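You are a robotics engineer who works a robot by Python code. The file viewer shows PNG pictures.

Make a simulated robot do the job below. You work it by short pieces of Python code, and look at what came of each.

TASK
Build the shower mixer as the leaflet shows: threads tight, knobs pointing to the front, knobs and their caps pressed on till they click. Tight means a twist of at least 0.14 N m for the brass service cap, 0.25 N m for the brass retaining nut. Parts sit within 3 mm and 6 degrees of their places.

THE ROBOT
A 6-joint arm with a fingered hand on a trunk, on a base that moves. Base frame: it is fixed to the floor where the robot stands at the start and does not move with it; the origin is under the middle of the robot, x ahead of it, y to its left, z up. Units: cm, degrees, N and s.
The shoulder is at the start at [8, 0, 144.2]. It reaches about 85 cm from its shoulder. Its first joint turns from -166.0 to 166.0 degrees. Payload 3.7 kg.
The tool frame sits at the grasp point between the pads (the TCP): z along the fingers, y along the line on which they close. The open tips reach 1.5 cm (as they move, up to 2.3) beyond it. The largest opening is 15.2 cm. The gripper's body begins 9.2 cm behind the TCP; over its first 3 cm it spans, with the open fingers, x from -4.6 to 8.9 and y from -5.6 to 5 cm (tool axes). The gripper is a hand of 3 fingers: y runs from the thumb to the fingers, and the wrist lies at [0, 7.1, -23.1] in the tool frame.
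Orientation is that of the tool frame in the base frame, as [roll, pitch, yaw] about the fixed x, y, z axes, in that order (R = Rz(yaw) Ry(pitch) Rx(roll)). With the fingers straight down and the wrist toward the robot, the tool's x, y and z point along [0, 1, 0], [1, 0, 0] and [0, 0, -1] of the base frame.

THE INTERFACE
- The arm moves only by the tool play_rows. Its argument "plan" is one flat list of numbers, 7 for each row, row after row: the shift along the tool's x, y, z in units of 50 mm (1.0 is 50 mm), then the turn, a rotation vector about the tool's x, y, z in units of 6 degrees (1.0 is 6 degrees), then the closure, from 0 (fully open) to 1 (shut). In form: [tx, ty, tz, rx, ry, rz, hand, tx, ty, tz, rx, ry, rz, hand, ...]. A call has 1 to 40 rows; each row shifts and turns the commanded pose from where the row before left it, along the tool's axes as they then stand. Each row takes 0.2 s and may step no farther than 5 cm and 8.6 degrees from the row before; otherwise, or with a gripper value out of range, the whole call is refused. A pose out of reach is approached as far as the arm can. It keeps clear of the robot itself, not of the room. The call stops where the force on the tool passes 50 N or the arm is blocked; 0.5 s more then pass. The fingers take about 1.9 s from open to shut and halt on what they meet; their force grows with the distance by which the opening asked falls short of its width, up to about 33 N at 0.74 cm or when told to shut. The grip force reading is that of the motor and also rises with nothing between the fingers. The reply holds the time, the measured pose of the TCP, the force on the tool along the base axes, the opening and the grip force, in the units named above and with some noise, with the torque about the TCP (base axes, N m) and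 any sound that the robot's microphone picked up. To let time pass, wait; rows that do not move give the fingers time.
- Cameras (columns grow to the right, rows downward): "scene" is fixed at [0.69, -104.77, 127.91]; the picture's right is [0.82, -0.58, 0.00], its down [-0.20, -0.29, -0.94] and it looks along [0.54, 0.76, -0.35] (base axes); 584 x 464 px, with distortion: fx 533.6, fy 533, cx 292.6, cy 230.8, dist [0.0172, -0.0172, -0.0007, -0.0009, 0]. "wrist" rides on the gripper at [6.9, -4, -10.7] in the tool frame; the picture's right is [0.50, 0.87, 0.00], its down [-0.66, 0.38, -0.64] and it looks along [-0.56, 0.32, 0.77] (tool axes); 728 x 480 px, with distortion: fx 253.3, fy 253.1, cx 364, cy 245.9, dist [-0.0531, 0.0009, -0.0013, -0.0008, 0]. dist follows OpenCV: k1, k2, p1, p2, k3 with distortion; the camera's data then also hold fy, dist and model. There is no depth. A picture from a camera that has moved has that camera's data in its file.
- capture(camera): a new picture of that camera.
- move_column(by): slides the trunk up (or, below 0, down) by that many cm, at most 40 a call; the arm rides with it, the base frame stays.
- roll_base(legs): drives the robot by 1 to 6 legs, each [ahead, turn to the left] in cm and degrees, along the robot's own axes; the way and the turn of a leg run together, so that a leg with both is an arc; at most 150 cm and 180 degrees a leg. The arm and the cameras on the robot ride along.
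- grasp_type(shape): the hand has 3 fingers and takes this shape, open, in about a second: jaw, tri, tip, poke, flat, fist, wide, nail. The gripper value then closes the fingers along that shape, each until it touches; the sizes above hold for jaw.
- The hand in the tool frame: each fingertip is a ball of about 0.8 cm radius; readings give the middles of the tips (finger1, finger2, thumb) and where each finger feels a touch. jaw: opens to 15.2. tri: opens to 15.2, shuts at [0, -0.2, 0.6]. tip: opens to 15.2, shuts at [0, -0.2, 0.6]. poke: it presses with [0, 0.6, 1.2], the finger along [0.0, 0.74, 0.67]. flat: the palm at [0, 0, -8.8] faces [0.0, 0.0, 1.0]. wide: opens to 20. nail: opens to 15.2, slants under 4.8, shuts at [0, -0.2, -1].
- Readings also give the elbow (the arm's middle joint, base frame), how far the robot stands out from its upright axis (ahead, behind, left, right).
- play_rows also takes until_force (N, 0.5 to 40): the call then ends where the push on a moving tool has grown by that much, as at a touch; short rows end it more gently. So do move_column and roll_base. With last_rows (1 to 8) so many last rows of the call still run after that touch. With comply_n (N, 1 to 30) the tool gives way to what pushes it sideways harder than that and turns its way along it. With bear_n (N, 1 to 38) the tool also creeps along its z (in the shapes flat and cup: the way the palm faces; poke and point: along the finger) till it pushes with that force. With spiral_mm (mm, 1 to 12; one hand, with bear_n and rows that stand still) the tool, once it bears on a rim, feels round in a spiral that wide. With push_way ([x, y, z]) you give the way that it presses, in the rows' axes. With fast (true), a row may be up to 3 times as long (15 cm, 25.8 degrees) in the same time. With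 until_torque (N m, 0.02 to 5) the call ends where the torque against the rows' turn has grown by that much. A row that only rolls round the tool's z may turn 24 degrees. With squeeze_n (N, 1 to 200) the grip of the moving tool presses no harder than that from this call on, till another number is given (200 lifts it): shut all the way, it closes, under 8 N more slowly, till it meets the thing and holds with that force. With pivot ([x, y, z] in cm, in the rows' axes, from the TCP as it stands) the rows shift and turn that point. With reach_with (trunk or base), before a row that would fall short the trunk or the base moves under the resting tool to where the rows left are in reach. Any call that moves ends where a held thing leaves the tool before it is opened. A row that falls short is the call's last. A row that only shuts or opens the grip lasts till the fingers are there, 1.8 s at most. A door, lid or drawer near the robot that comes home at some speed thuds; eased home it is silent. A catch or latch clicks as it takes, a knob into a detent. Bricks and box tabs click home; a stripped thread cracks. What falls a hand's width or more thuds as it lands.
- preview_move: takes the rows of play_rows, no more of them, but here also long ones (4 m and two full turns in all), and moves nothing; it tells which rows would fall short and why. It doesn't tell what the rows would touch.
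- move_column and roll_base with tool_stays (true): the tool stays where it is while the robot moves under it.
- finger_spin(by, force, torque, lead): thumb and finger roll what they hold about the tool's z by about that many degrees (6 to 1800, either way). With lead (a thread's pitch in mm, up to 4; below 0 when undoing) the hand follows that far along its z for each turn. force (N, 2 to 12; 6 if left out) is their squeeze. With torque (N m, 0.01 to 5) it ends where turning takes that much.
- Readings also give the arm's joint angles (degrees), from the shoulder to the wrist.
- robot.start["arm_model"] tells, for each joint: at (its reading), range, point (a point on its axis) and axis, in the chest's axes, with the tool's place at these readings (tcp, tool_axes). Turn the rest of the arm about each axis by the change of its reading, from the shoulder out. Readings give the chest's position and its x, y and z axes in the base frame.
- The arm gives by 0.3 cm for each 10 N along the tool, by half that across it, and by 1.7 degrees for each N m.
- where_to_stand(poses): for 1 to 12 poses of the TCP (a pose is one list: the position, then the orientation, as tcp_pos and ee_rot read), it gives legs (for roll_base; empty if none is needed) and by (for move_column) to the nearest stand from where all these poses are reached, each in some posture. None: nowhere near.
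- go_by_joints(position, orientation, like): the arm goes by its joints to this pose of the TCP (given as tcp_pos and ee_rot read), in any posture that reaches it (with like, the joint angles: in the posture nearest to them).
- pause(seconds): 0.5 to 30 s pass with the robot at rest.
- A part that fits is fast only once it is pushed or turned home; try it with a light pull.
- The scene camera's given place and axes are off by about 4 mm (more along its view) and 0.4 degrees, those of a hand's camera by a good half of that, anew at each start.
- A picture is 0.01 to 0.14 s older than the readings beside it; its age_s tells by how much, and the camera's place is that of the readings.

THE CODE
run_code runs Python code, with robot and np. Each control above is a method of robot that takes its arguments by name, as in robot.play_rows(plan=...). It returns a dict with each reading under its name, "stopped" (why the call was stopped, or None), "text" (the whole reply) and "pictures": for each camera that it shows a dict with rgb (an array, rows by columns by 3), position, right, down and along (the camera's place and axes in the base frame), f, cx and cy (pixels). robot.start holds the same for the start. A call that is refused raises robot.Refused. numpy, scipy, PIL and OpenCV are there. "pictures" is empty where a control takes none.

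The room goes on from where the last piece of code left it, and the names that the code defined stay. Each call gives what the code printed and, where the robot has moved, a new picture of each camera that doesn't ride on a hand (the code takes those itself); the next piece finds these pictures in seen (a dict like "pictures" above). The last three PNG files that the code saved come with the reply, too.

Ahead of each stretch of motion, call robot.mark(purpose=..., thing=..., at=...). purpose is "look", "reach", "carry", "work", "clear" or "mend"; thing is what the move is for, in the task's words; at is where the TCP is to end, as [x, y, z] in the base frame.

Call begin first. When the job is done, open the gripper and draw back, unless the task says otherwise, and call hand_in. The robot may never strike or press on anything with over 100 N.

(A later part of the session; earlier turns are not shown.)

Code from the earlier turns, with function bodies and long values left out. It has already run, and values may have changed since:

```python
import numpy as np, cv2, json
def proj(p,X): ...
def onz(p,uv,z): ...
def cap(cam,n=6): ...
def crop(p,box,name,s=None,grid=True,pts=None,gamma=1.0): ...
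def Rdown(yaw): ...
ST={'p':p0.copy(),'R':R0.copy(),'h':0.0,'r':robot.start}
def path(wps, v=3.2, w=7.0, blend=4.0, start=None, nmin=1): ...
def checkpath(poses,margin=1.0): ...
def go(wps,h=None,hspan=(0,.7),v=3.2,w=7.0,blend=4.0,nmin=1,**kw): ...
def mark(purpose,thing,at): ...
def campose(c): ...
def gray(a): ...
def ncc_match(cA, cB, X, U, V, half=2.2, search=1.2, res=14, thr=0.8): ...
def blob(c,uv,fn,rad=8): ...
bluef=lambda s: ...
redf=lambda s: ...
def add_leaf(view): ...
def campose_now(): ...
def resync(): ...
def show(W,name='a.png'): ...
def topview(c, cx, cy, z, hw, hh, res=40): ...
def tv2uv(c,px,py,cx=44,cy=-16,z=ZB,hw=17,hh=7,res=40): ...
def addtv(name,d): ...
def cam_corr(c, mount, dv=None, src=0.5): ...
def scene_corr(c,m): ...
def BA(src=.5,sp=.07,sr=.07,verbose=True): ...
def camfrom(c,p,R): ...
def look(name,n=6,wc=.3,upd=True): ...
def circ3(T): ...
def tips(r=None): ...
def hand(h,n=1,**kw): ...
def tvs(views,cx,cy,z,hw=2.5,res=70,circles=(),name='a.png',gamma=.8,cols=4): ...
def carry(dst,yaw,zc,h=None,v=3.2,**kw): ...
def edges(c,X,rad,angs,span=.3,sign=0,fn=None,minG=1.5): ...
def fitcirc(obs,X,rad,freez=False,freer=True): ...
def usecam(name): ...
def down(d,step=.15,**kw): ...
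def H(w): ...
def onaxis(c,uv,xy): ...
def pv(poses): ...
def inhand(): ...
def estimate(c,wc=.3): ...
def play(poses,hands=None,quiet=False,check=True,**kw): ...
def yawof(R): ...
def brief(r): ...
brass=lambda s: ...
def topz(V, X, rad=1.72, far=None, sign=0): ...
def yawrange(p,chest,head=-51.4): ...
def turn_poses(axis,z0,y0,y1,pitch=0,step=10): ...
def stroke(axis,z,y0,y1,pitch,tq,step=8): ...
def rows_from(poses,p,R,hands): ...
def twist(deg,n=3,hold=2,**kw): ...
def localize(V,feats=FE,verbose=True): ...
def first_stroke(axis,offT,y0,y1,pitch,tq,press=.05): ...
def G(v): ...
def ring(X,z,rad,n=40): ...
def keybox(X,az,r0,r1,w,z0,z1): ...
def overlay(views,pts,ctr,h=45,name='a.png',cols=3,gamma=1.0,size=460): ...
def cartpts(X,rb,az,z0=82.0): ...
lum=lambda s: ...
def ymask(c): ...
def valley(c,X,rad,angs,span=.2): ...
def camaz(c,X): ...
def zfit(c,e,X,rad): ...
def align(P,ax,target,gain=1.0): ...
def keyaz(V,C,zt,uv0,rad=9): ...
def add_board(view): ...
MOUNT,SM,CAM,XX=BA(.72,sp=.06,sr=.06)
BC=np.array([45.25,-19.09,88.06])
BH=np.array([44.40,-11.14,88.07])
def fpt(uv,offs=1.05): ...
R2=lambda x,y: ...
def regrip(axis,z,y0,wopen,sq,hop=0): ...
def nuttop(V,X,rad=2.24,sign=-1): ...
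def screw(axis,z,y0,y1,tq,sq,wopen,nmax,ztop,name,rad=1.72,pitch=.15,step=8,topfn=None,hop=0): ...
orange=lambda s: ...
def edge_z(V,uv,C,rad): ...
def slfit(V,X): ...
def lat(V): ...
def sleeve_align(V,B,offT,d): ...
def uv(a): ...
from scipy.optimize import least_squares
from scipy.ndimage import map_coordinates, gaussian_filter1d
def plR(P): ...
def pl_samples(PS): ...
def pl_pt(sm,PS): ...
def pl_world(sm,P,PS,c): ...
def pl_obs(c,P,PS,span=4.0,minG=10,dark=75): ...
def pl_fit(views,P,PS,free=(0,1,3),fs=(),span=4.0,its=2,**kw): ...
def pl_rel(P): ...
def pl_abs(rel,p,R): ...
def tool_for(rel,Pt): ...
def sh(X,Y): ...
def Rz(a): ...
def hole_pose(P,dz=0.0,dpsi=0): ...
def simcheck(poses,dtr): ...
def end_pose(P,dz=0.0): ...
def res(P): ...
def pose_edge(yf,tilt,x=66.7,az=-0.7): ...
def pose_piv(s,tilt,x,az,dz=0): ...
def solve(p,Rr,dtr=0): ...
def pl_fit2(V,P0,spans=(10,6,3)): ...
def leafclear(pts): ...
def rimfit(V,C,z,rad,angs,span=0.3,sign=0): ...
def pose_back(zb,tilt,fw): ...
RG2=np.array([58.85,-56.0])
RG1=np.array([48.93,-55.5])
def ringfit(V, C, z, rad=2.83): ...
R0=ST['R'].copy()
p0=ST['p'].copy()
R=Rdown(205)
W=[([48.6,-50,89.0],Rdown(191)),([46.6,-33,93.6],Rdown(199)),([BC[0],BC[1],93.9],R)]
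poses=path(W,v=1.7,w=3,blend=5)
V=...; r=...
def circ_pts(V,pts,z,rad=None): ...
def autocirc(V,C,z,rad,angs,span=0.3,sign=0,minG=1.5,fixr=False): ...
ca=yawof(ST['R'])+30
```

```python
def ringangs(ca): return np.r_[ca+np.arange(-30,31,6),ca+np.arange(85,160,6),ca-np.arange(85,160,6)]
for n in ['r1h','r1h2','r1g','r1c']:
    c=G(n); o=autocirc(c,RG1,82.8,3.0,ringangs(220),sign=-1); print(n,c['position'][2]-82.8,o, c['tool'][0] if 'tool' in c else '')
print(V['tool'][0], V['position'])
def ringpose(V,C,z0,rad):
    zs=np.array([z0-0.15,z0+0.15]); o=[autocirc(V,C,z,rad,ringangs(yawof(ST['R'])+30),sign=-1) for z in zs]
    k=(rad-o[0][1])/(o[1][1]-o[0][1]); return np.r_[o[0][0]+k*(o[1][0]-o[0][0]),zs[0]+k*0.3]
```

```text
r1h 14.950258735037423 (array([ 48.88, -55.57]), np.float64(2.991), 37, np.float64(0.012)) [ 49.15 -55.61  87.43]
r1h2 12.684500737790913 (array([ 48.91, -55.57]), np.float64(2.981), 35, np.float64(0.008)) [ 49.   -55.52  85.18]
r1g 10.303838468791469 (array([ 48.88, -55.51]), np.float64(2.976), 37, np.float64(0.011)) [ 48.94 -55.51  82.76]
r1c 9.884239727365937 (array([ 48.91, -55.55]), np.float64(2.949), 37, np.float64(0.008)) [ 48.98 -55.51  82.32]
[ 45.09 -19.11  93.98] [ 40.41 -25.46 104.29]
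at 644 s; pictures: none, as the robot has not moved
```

```python
p0=ST['p'].copy(); R0=ST['R'].copy()
r=go([([BC[0]+0.07,BC[1]-0.07,91.95],R)],v=0.6)
V=look('r1C2')
zr=V['position'][2]-9.93
ca=yawof(ST['R'])+30
a=autocirc(V,BC,zr,2.93,ringangs(ca),sign=-1); print('ring',zr,a)
print('spindle',onz(V,blob(V,np.ravel(proj(V,np.r_[BC[:2],92.85])),brass,rad=7),92.85) if False else '')
print('sleeve inner',autocirc(V,BC+[-0.1,0,0],91.3,2.38,np.r_[ca+np.arange(120,241,5)],sign=1,minG=0.7,fixr=True))
tvs([V],BC[0],BC[1],91.3,hw=3.8,res=100,circles=[(BC[0],BC[1],2.55),(BC[0],BC[1],2.35)],name='b.png',gamma=0.5)
crop(V,(280,150,440,300),'a.png',gamma=0.5)
```

```text
time: 645.6 | tcp_pos: [45.26, -19.06, 91.89] | ee_rot: [179.9, 0.1, -154.8] | force: [-0.3, -0.3, 0.8] | torque: [0.02, 0.03, -0.02] | grip_width: 5.47 | grasp_force: 5.1 | touch: [[2.45, 1.46, -0.5], [-2.53, 1.5, -0.5], [0.0, -2.88, -0.36]] | joint angles: [-67.2, -4.4, 0.0, 122.7, -41.0, -105.7, -115.5] | joints allow a turn about the tool's z of: [10.0, -60.0]
  ST [ 45.32 -19.16  91.95] yaw 205.0
look r1C2 cam-cmd [-0.    0.13 -0.1 ] tcp-cmd [-0.06  0.1  -0.06] rot [ 0.15 -0.07  0.17]
ring 92.26827545174697 (array([ 45.21, -19.  ]), np.float64(2.897), 28, np.float64(0.024))
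spindle 
sleeve inner (array([ 45.18, -19.14]), 2.38, 25, np.float64(0.012))
at 646 s; pictures: scene, b.png, a.png
```

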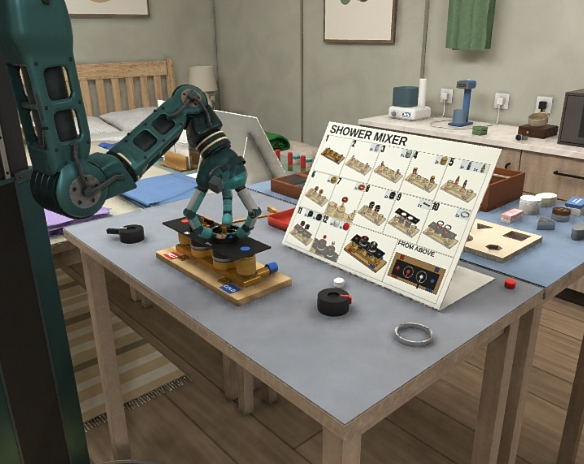

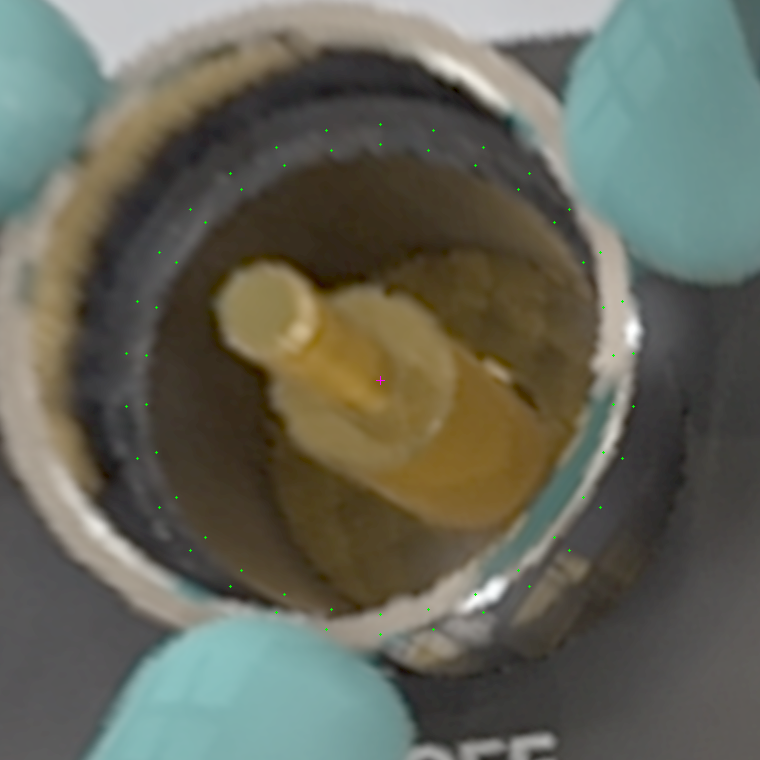

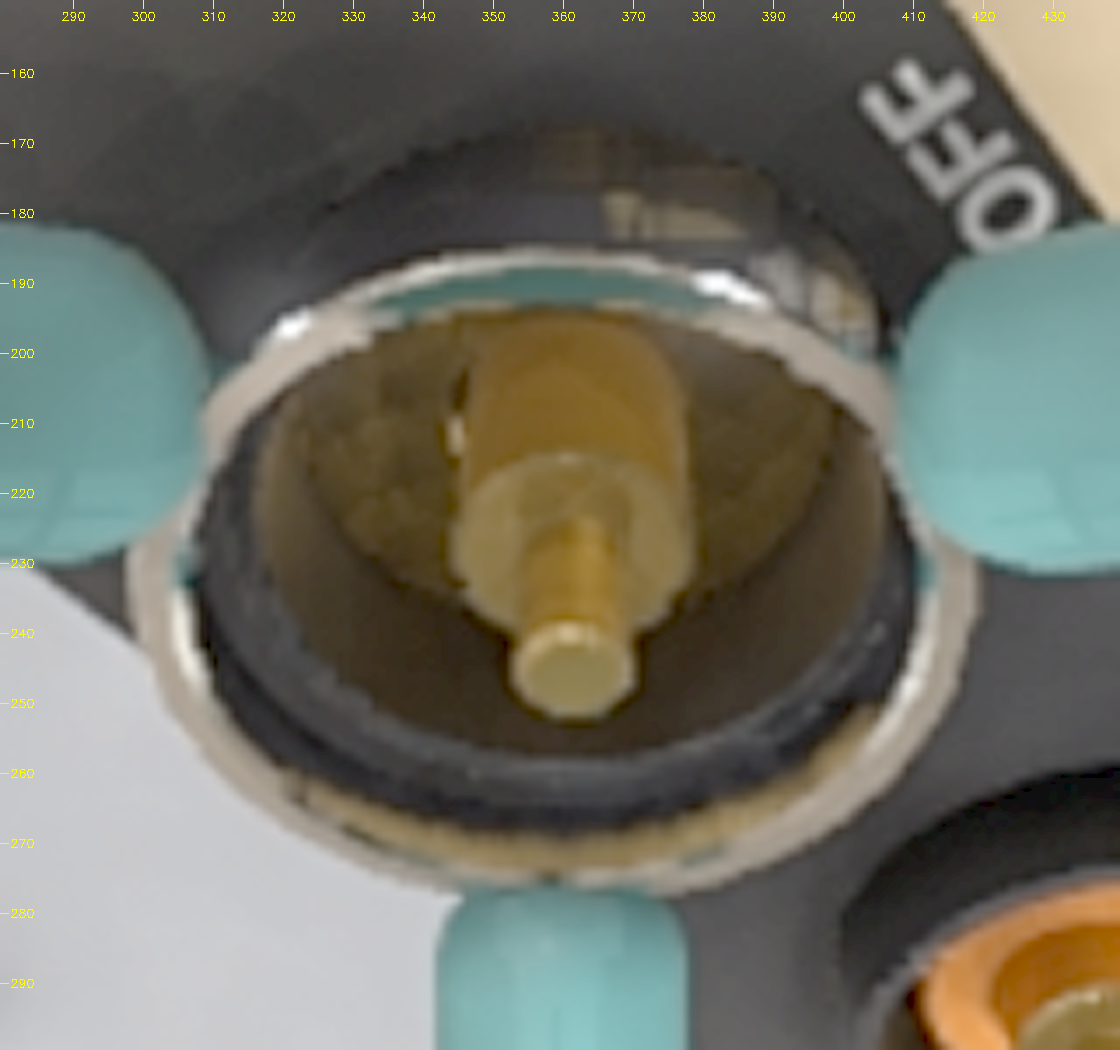

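```python
p0=ST['p'].copy(); R0=ST['R'].copy()
d=np.array([-0.12,-0.04])
W=[(p0+[d[0],d[1],-0.08],R0),(p0+[d[0],d[1],-1.6],R0)]
r=go(W,v=0.2,blend=0.1,until_force=2.5)
V=look('r1C3'); print(r['fingertips'])
crop(V,(270,140,450,310),'a.png',gamma=0.5)
S=scene_corr(cap('scene',12),SM)
crop(S,(170,195,280,275),'b.png',gamma=0.7)
```

```text
time: 647.8 | tcp_pos: [45.15, -19.07, 90.96] | ee_rot: [179.9, 0.2, -154.8] | force: [0.3, -0.7, -0.1] | torque: [0.01, 0.0, -0.01] | grip_width: 5.42 | grasp_force: 5.2 | touch: [[2.51, 1.46, -0.51], [-2.49, 1.44, -0.42], [-0.02, -2.9, -0.32]] | joint angles: [-67.3, -5.2, 0.0, 121.3, -40.6, -104.0, -113.9] | joints allow a turn about the tool's z of: [10.0, -60.0] | stopped in row 8: the force on the tool changed by as much as was asked; the commanded pose now lies on the row's line, as far along as the tool got
  ST [ 45.19 -19.12  90.85] yaw 205.2
look r1C3 cam-cmd [ 0.21  0.07 -0.04] tcp-cmd [-0.04  0.05  0.11] rot [ 0.06 -0.02 -0.04]
[[3.08, 1.71, -0.58], [-3.01, 1.66, -0.61], [0.01, -3.43, -0.55]]
at 648 s; pictures: scene, a.png, b.png
```

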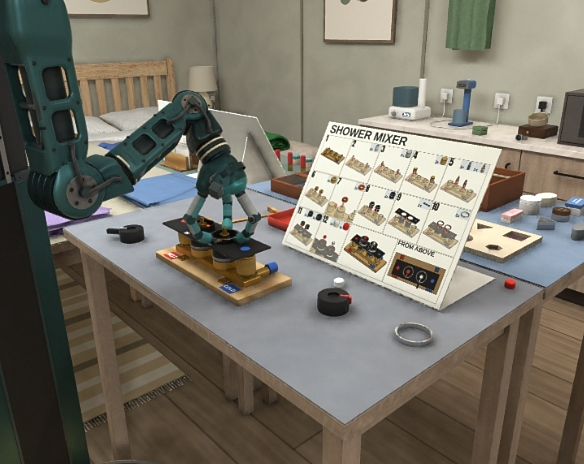

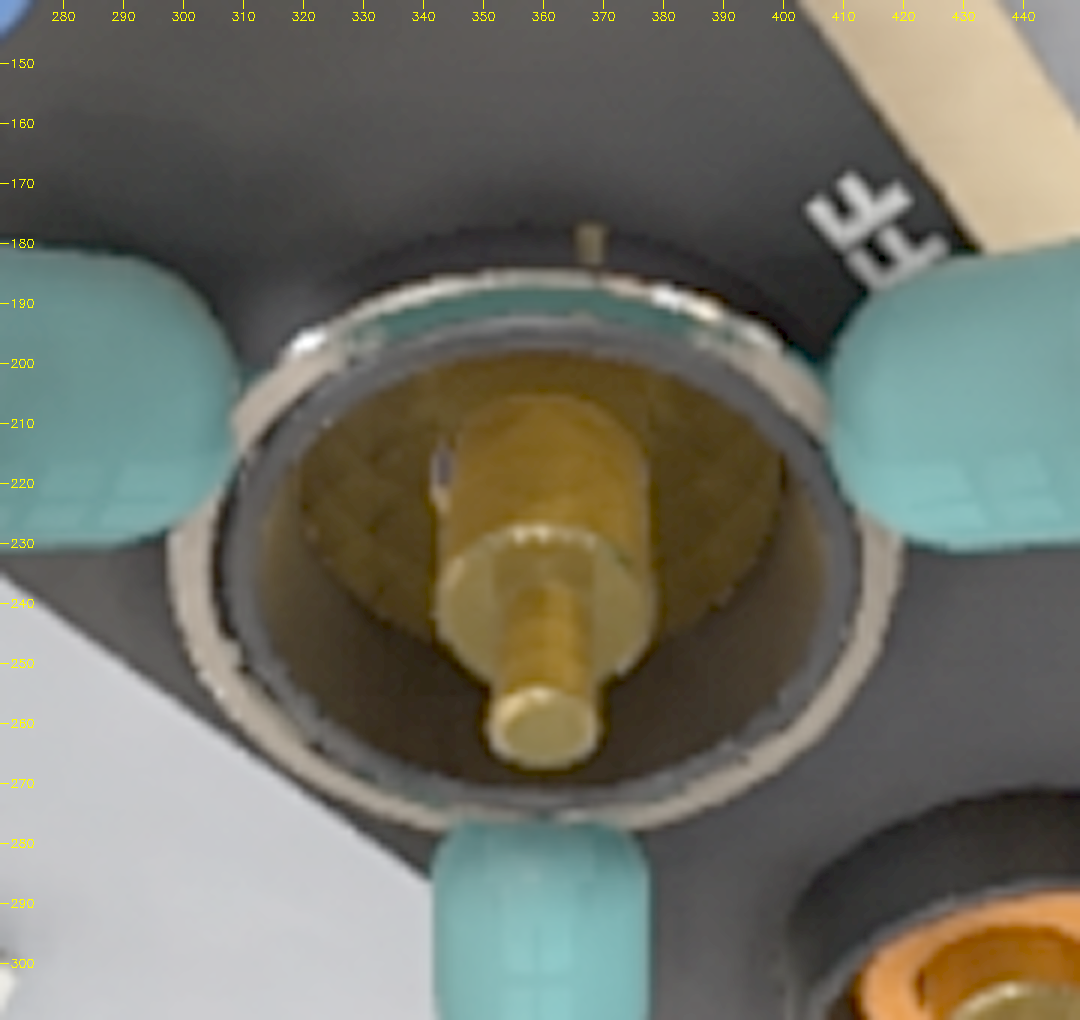

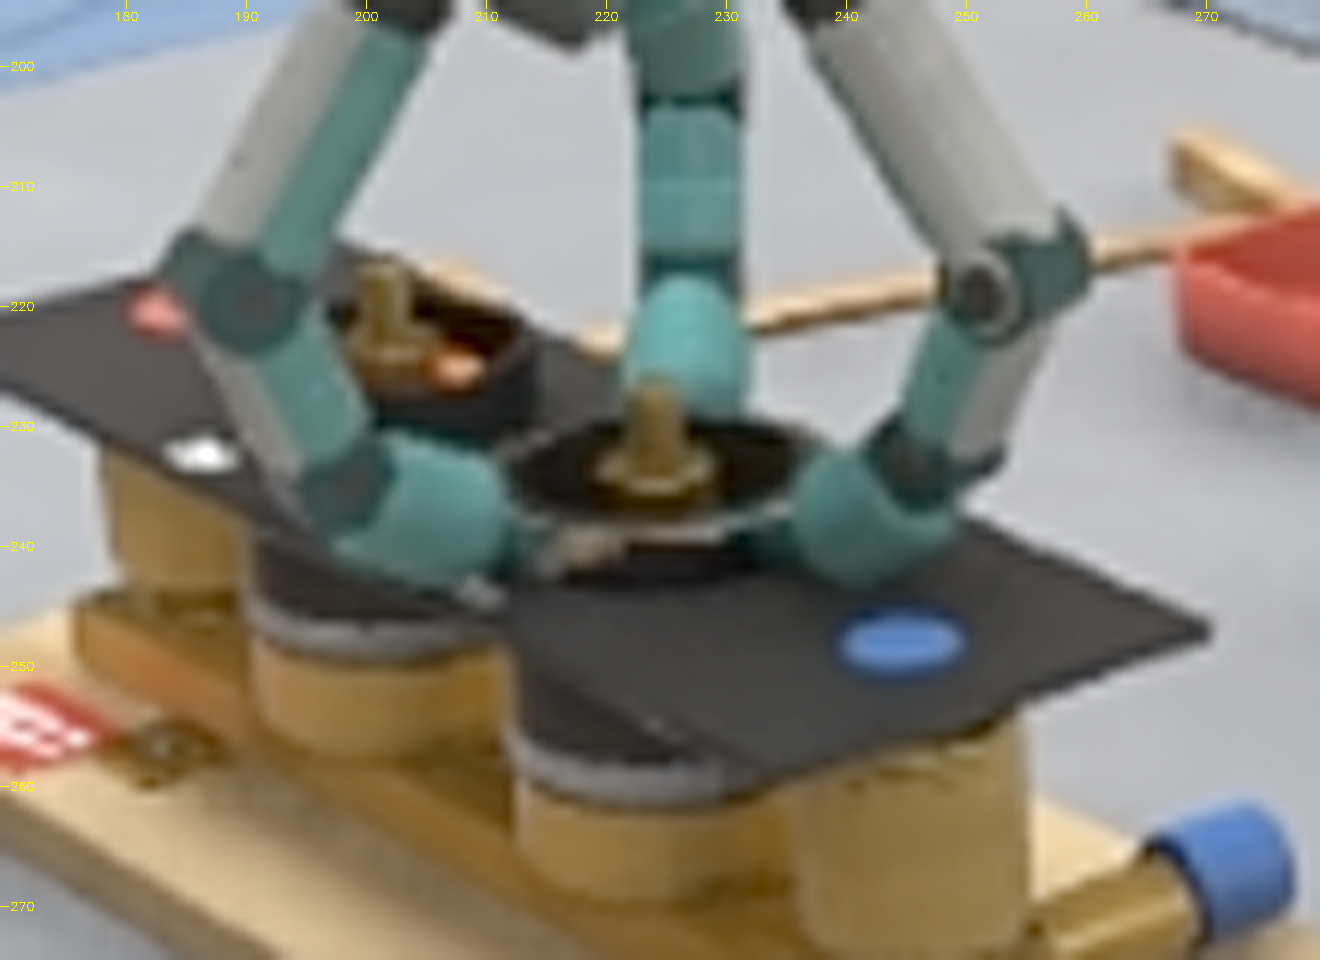

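```python
for n in ['r1h','r1h2','s1h','k1h']:
    c=G(n); print(n,autocirc(c,RG2,82.8,3.0,np.arange(0,360,8),sign=-1,span=0.35))
print(yawrange(np.array([58.8,-56.0,82.3]),np.array(ST['r']['chest position'])),[yawrange(np.r_[BH[:2],z],np.array(ST['r']['chest position'])) for z in (94,90.6)])
print(solve([58.8,-56,82.3],Rdown(216)))
```

```text
r1h (array([ 58.61, -55.92]), np.float64(2.969), 23, np.float64(0.028))
r1h2 (array([ 58.55, -56.05]), np.float64(2.876), 23, np.float64(0.018))
s1h (array([ 58.75, -56.05]), np.float64(3.032), 26, np.float64(0.016))
k1h (array([ 58.67, -55.98]), np.float64(2.937), 26, np.float64(0.021))
(220, 187, 33) [(280, 214, 66), (280, 205, 75)]
(array([ -12.,   37.,   40.,  -15.,  -38., -158.]), 0.0, [[35.7, -34.5, 114.8], [41.4, -39.2, 109.5], [54.6, -50.3, 105.4]])
at 648 s; pictures: none, as the robot has not moved
```

```python
RG2=np.array([58.68,-56.0]); Rg=Rdown(216)
p0=ST['p'].copy(); R0=ST['R'].copy()
mark('clear','chrome ring',[p0[0],p0[1],94.2])
r=play([(p0+[0,0,0.15],R0),(p0+[0,0,0.45],R0),(p0+[0,0,0.6],R0)],[H(6.2)]*3)
V=look('r1C4'); crop(V,(270,140,450,310),'b.png',gamma=0.5)
mark('reach','second chrome ring',[RG2[0],RG2[1],82.7])
W=[(p0+[0,0,3.5],R0),([50.5,-36,93.5],Rdown(211)),([RG2[0],RG2[1],85.2],Rg)]
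poses=path(W,v=3.0,blend=1.5); print(len(poses),checkpath(poses),np.round([p for p,_ in poses[:5]],1).tolist())
if r['grip_width']>5.9 and pv(poses):
    r=play(poses)
    V=look('r2h'); show(V); print(r['fingertips'])
    print(autocirc(V,RG2,82.8,2.98,ringangs(246),sign=-1))
    S=scene_corr(cap('scene',12),SM)
    crop(S,(170,195,280,275),'c.png',gamma=0.7)
```

```text
time: 648.8 | tcp_pos: [45.38, -19.38, 91.57] | ee_rot: [179.9, 0.2, -154.8] | force: [-1.7, 0.9, 0.2] | torque: [-0.02, 0.01, 0.02] | grip_width: 6.05 | grasp_force: 0.1 | joint angles: [-67.0, -4.8, 0.0, 122.4, -40.7, -104.9, -115.0] | joints allow a turn about the tool's z of: [10.0, -60.0]
  ST [ 45.29 -19.07  91.45] yaw 205.1
look r1C4 cam-cmd [-0.06 -0.09 -0.08] tcp-cmd [ 0.09 -0.31  0.12] rot [ 0.03 -0.02  0.05]
16 (np.float64(6.5), (1, array([ -65.,   -3.,  127.,  -41., -108., -121.]))) [[45.3, -19.1, 92.4], [45.5, -19.9, 94.3], [46.4, -22.8, 94.2], [47.3, -25.8, 94.0], [48.2, -28.7, 93.9]]
preview: every row is in reach
time: 652.5 | tcp_pos: [58.46, -55.99, 85.57] | ee_rot: [179.9, 0.0, -144.3] | force: [-0.1, 0.5, -1.0] | torque: [0.01, 0.02, -0.03] | grip_width: 6.19 | grasp_force: 0.0 | joint angles: [-11.7, 33.7, 0.0, 53.1, -12.4, -48.4, -160.6] | joints allow a turn about the tool's z of: [50.0, 0.0]
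  ST [ 58.68 -56.    85.2 ] yaw 216.0
look r2h cam-cmd [-0.25  0.01  0.16] tcp-cmd [-0.22  0.01  0.37] rot [ 0.06 -0.01 -0.17]
[[3.44, 2.05, -0.01], [-3.4, 1.97, 0.03], [-0.1, -3.84, -0.01]]
(array([ 58.62, -55.98]), np.float64(2.971), 34, np.float64(0.013))
at 652 s; pictures: scene, b.png, a.png, c.png
```

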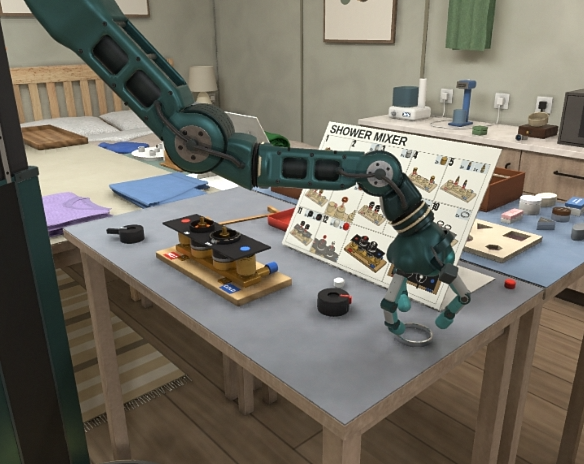

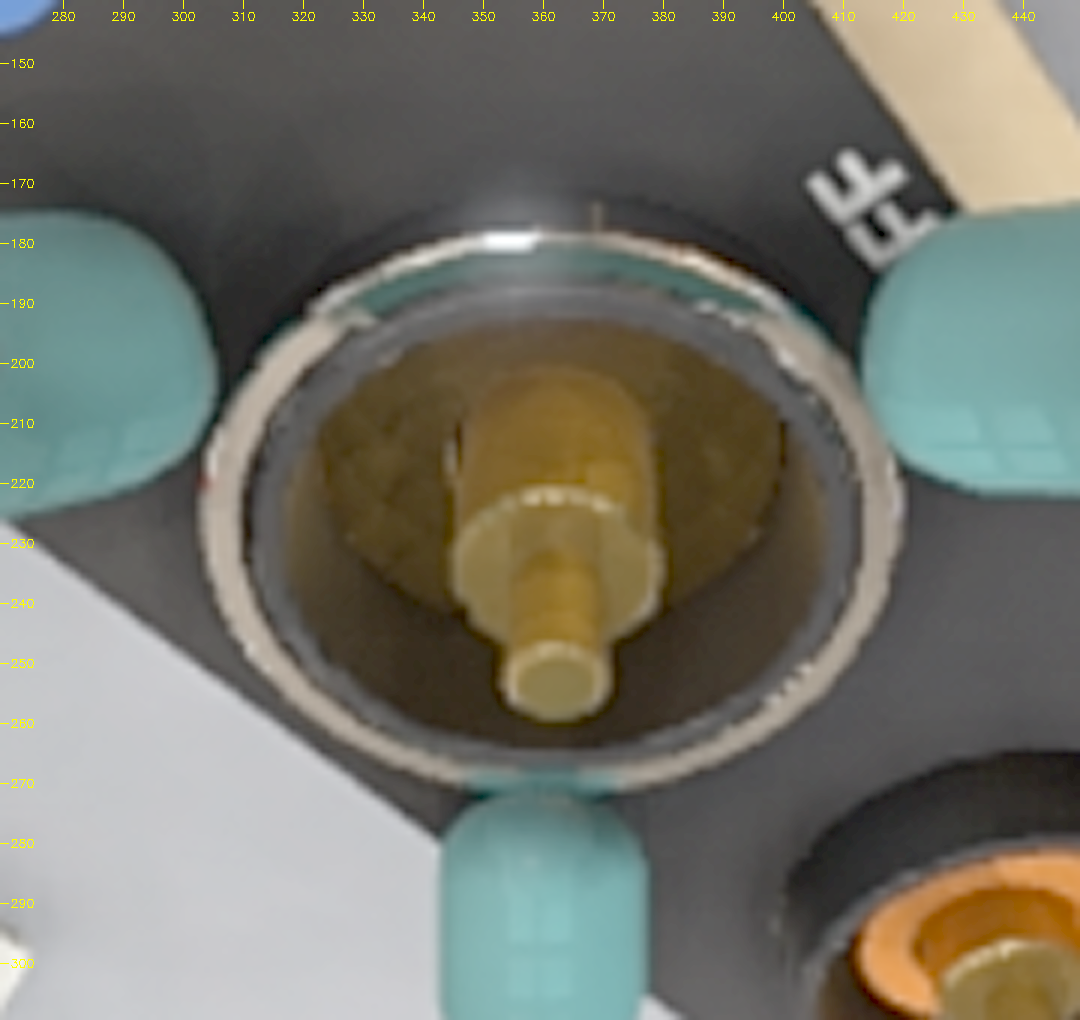

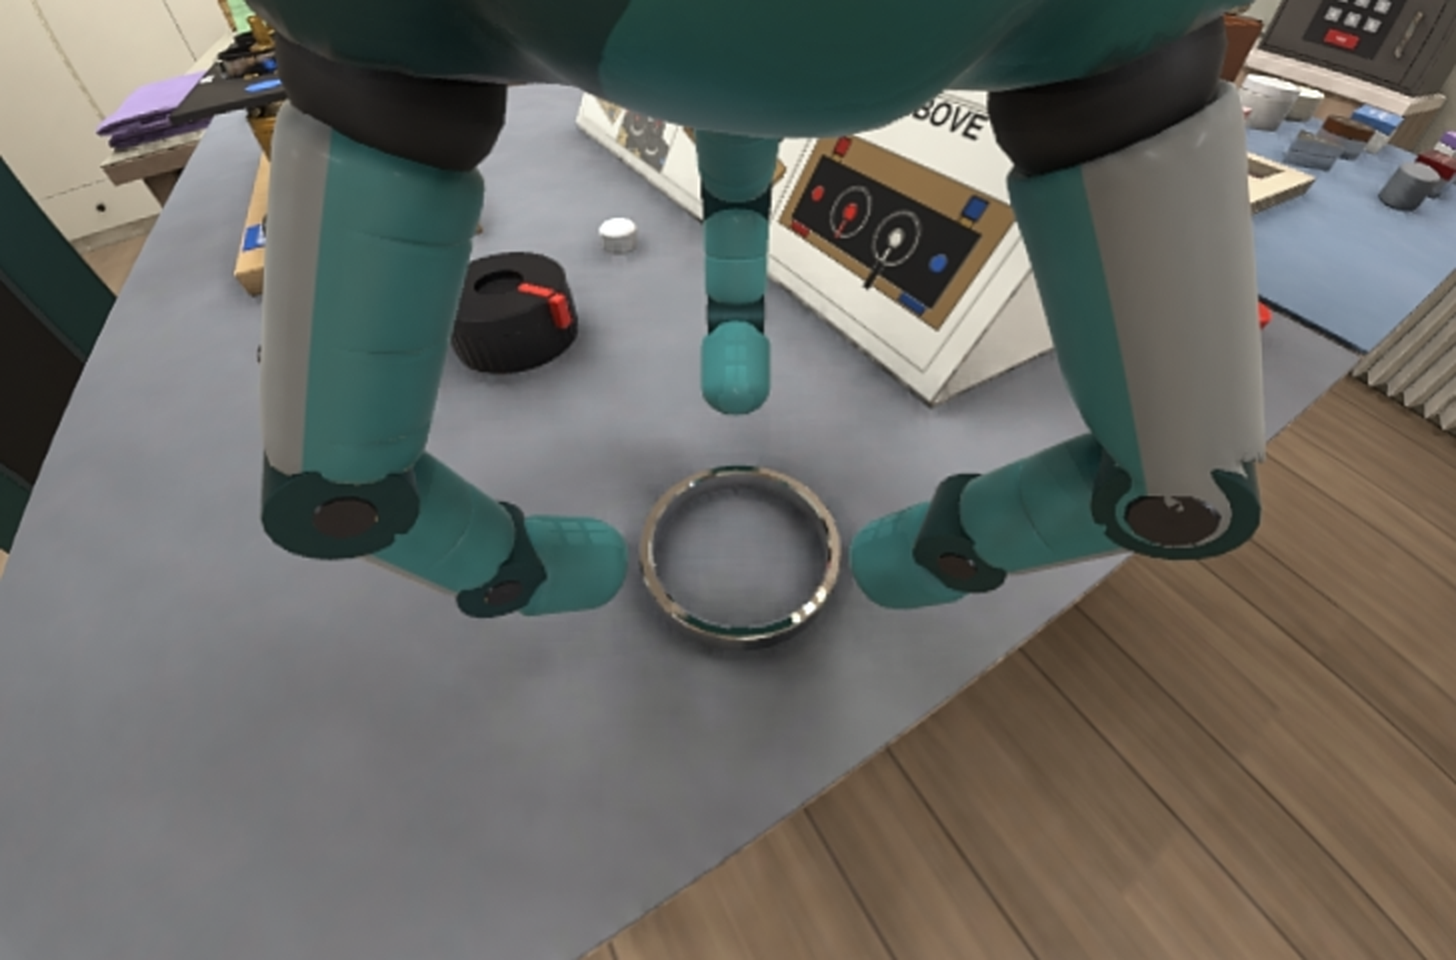

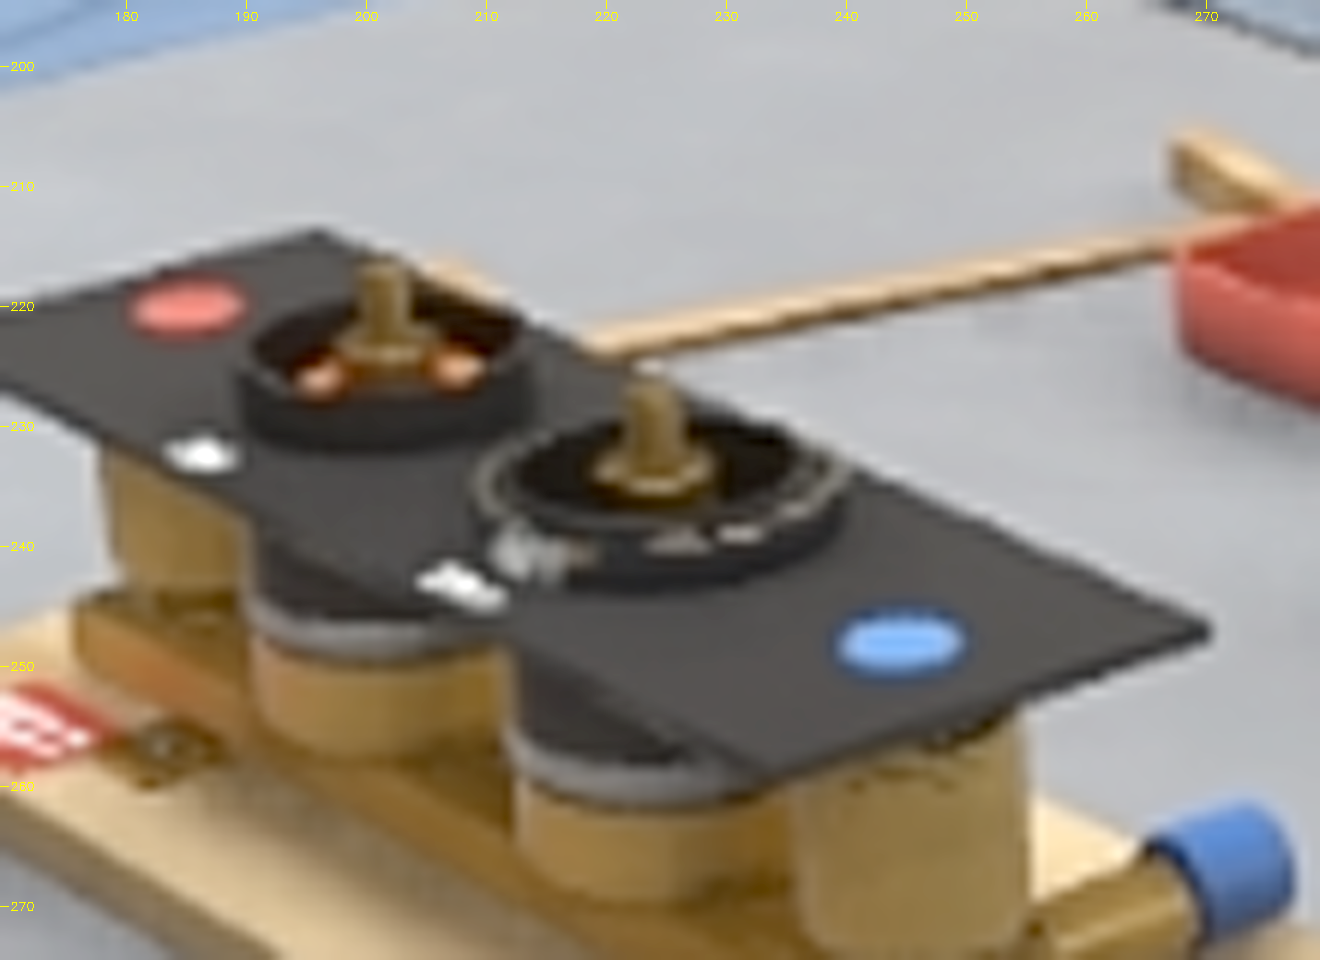

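```python
RG2=np.array([58.62,-55.98])
r=go([([RG2[0]+0.08,RG2[1],83.7],Rg)],v=0.6)
V=look('r2g0'); a=autocirc(V,RG2,82.8,2.98,ringangs(246),sign=-1); print(a,V['tool'][0])
d=a[0]+[0.04,0.04]-V['tool'][0][:2]; d=d*(np.linalg.norm(d)>0.08)*0.7; p0=ST['p'].copy(); print(d)
r=go([([p0[0]+d[0],p0[1]+d[1],83.45],Rg),([p0[0]+d[0],p0[1]+d[1],82.3],Rg)],v=0.25,blend=0.1,until_force=3)
print(r['fingertips'],r.get('touch'))
V=look('r2g'); crop(V,(250,130,470,330),'a.png',gamma=0.8); print(V['position'][2]-82.8)
```

```text
time: 653.7 | tcp_pos: [58.75, -55.84, 83.79] | ee_rot: [-180.0, 0.0, -144.3] | force: [-1.7, -0.5, -0.6] | torque: [0.02, 0.02, 0.02] | grip_width: 6.19 | grasp_force: 0.1 | joint angles: [-11.9, 35.1, 0.0, 46.7, -13.7, -43.6, -158.7] | joints allow a turn about the tool's z of: [40.0, 0.0]
  ST [ 58.7  -55.98  83.7 ] yaw 216.0
look r2g0 cam-cmd [-0.08  0.02 -0.  ] tcp-cmd [0.05 0.14 0.09] rot [ 0.04  0.03 -0.19]
(array([ 58.6 , -55.95]), np.float64(2.982), 31, np.float64(0.012)) [ 58.67 -55.94  83.72]
[-0.  0.]
time: 655.6 | tcp_pos: [58.87, -55.97, 82.93] | ee_rot: [-180.0, 0.0, -143.8] | force: [0.4, -0.3, 0.5] | torque: [-0.02, -0.01, 0.02] | grip_width: 6.19 | grasp_force: 0.0 | joint angles: [-11.9, 36.2, 0.0, 42.6, -14.1, -40.5, -158.3] | joints allow a turn about the tool's z of: [30.0, 0.0] | stopped in row 7: the force on the tool changed by as much as was asked; the commanded pose now lies on the row's line, as far along as the tool got
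  ST [ 58.67 -55.94  82.85] yaw 216.0
[[3.37, 1.94, 0.06], [-3.4, 1.97, 0.03], [-0.04, -3.88, -0.12]] None
look r2g cam-cmd [ 0.08 -0.25 -0.03] tcp-cmd [ 0.2  -0.03  0.08] rot [-0.04 -0.    0.13]
10.383117591916886
at 656 s; pictures: scene, a.png
```

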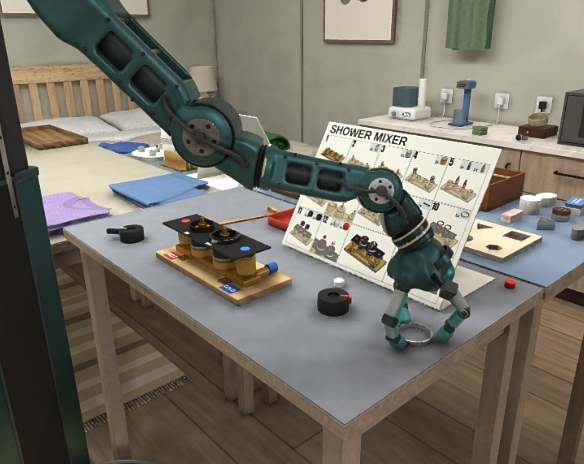

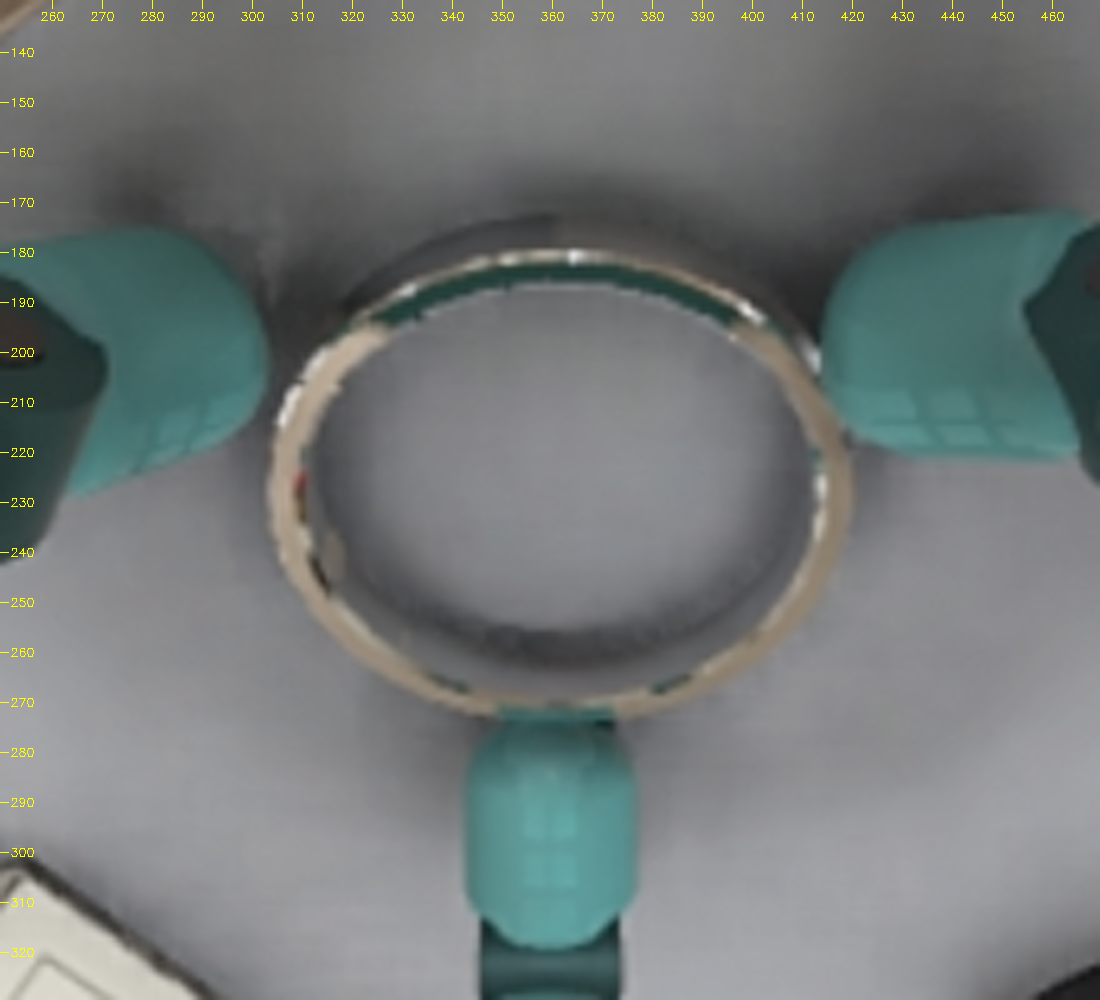

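```python
p0=ST['p'].copy(); R0=ST['R'].copy(); d=0.1*np.array(V['right']); d[2]=0
poses=[(p0+d+[0,0,-0.3],R0),(p0+d+[0,0,-0.55],R0)]+[(p0+d+[0,0,-0.55],R0)]*4
r=play(poses,[H(4.9)]*6,squeeze_n=5)
print(r['fingertips'],r.get('touch'))
V=look('r2c'); crop(V,(250,130,470,330),'a.png',gamma=0.8); print(V['position'][2]-82.8)
tc=r.get('touch')
if tc and all(isinstance(t,list) for t in tc):
    mark('carry','second chrome ring',[BH[0],BH[1],90.8])
    p0=ST['p'].copy()
    poses=path([(p0+[0,0,2.2],R0)],v=0.5); poses+=[poses[-1]]*2
    r=play(poses); print(r['fingertips'])
    V=look('r2l'); crop(V,(250,130,470,330),'b.png',gamma=0.8)
```

```text
time: 657.0 | tcp_pos: [58.75, -56.0, 82.73] | ee_rot: [-179.7, -0.1, -144.0] | force: [-1.0, 1.1, 5.8] | mean force: [-0.54, 0.83, 6.24] | torque: [-0.03, -0.01, -0.03] | grip_width: 5.38 | grasp_force: 5.7 | touch: [[2.6, 1.39, -0.28], [-2.53, 1.48, -0.15], [-0.09, -3.06, 0.05]] | joint angles: [-11.8, 36.3, 0.0, 41.6, -14.4, -39.5, -158.0] | joints allow a turn about the tool's z of: [30.0, 0.0]
  ST [ 58.66 -56.03  82.29] yaw 216.1
[[3.06, 1.74, -0.52], [-2.92, 1.71, -0.6], [0.04, -3.64, -0.26]] [[2.6, 1.39, -0.28], [-2.53, 1.48, -0.15], [-0.09, -3.06, 0.05]]
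look r2c cam-cmd [ 0.01 -0.08  0.27] tcp-cmd [0.09 0.03 0.44] rot [-0.15 -0.07  0.01]
10.069753752975615
time: 658.5 | tcp_pos: [58.66, -55.99, 83.89] | ee_rot: [-179.9, 0.0, -143.8] | force: [0.2, -1.0, 0.0] | torque: [0.03, -0.02, -0.01] | grip_width: 4.92 | grasp_force: 0.0 | joint angles: [-11.8, 34.8, 0.0, 47.5, -13.0, -44.0, -159.7] | joints allow a turn about the tool's z of: [40.0, 0.0] | stopped in row 6: the held thing left the tool; the commanded pose is now the measured one
  ST [ 58.64 -56.09  83.83] yaw 216.2
[[2.74, 1.56, -0.9], [-2.77, 1.62, -0.94], [-0.01, -3.16, -0.96]]
look r2l cam-cmd [-0.01 -0.04 -0.02] tcp-cmd [0.02 0.1  0.06] rot [0.02 0.01 0.01]
at 659 s; pictures: scene, a.png, b.png
```

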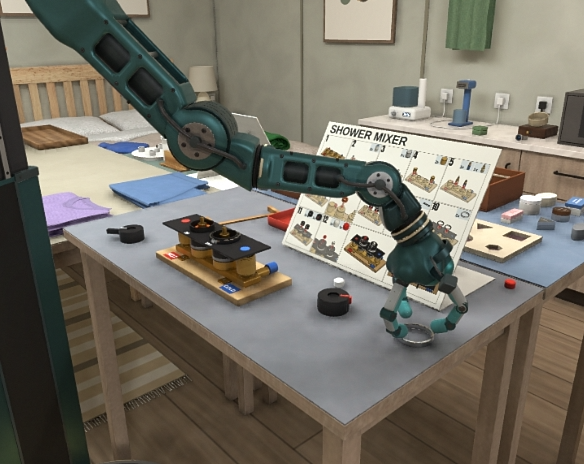

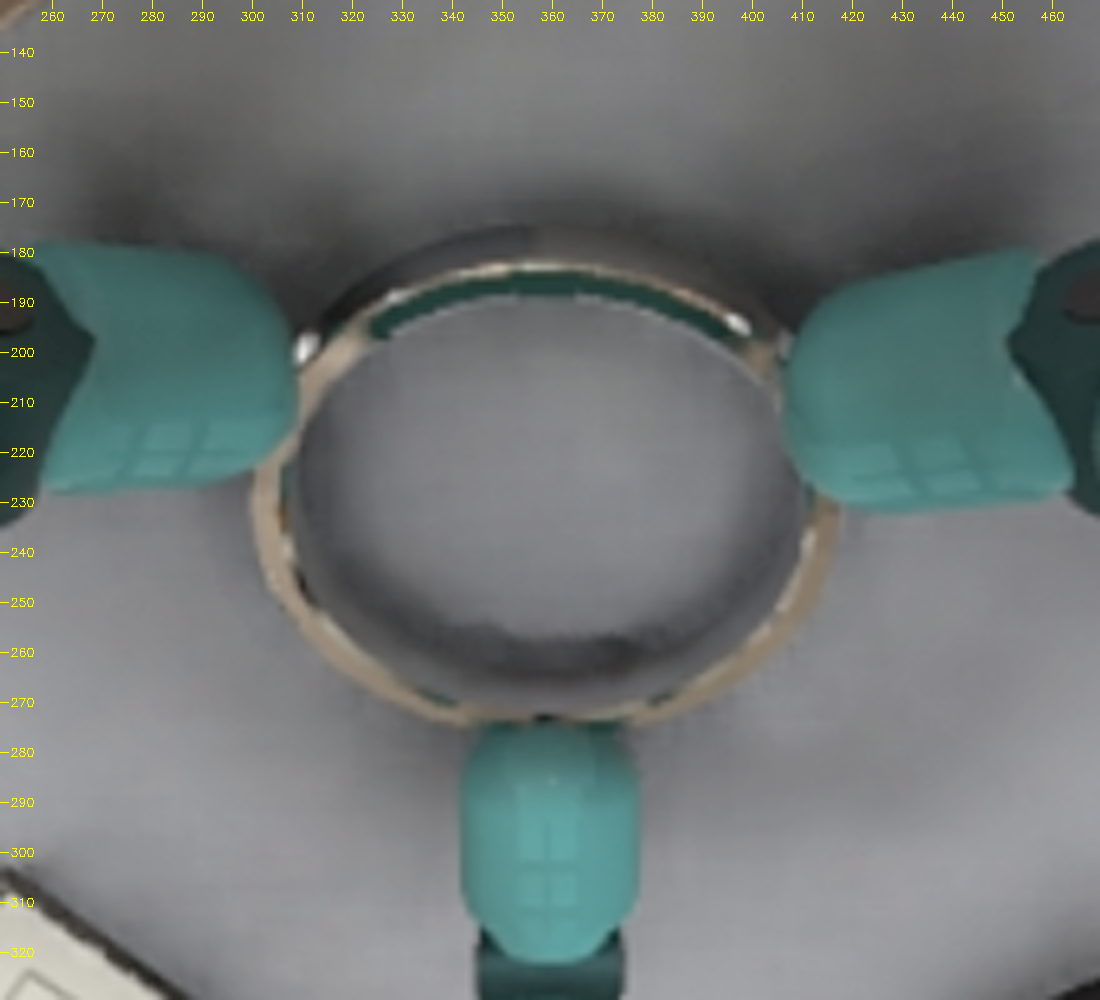

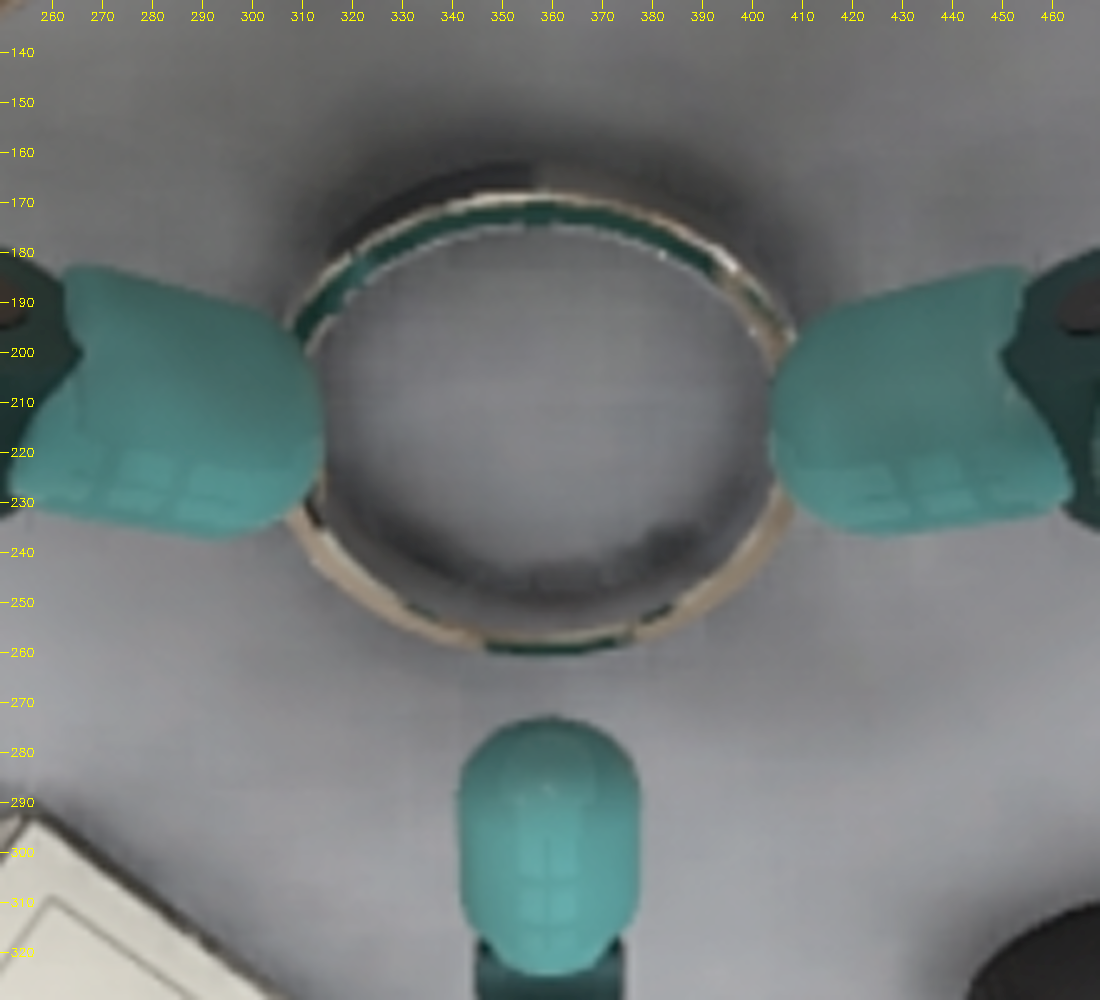

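```python
a=autocirc(V,RG2,82.8,2.98,ringangs(246),sign=-1); print(a,V['tool'][0])
d=a[0]+[0.03,0.03]-V['tool'][0][:2]; print(d)
p0=ST['p'].copy(); g=p0[:2]+d
mark('mend','second chrome ring',[g[0],g[1],82.4])
r=play([(np.r_[g,83.8],R0),(np.r_[g,83.6],R0),(np.r_[g,83.45],R0)],[H(5.8)]*3)
V=look('r2g2'); a=autocirc(V,a[0],82.8,2.98,ringangs(246),sign=-1); print(a,V['tool'][0],r['fingertips'])
crop(V,(250,130,470,330),'a.png',gamma=0.8)
```

```text
(array([ 58.69, -56.23]), np.float64(2.986), 26, np.float64(0.008)) [ 58.64 -56.09  83.83]
[ 0.07 -0.11]
time: 659.5 | tcp_pos: [58.66, -55.97, 83.63] | ee_rot: [-179.9, 0.0, -143.8] | force: [0.4, -0.2, -0.8] | torque: [0.03, -0.02, 0.01] | grip_width: 5.61 | grasp_force: 0.0 | joint angles: [-11.8, 35.2, 0.0, 46.0, -13.3, -42.8, -159.3] | joints allow a turn about the tool's z of: [40.0, 0.0]
  ST [ 58.72 -56.2   83.45] yaw 216.1
look r2g2 cam-cmd [-0.01  0.16  0.15] tcp-cmd [-0.06  0.23  0.18] rot [ 0.03 -0.05  0.08]
(array([ 58.68, -56.15]), np.float64(2.996), 30, np.float64(0.008)) [ 58.7  -56.07  83.56] [[3.18, 1.89, -0.32], [-3.19, 1.93, -0.32], [-0.1, -3.62, -0.42]]
at 660 s; pictures: scene, a.png
```

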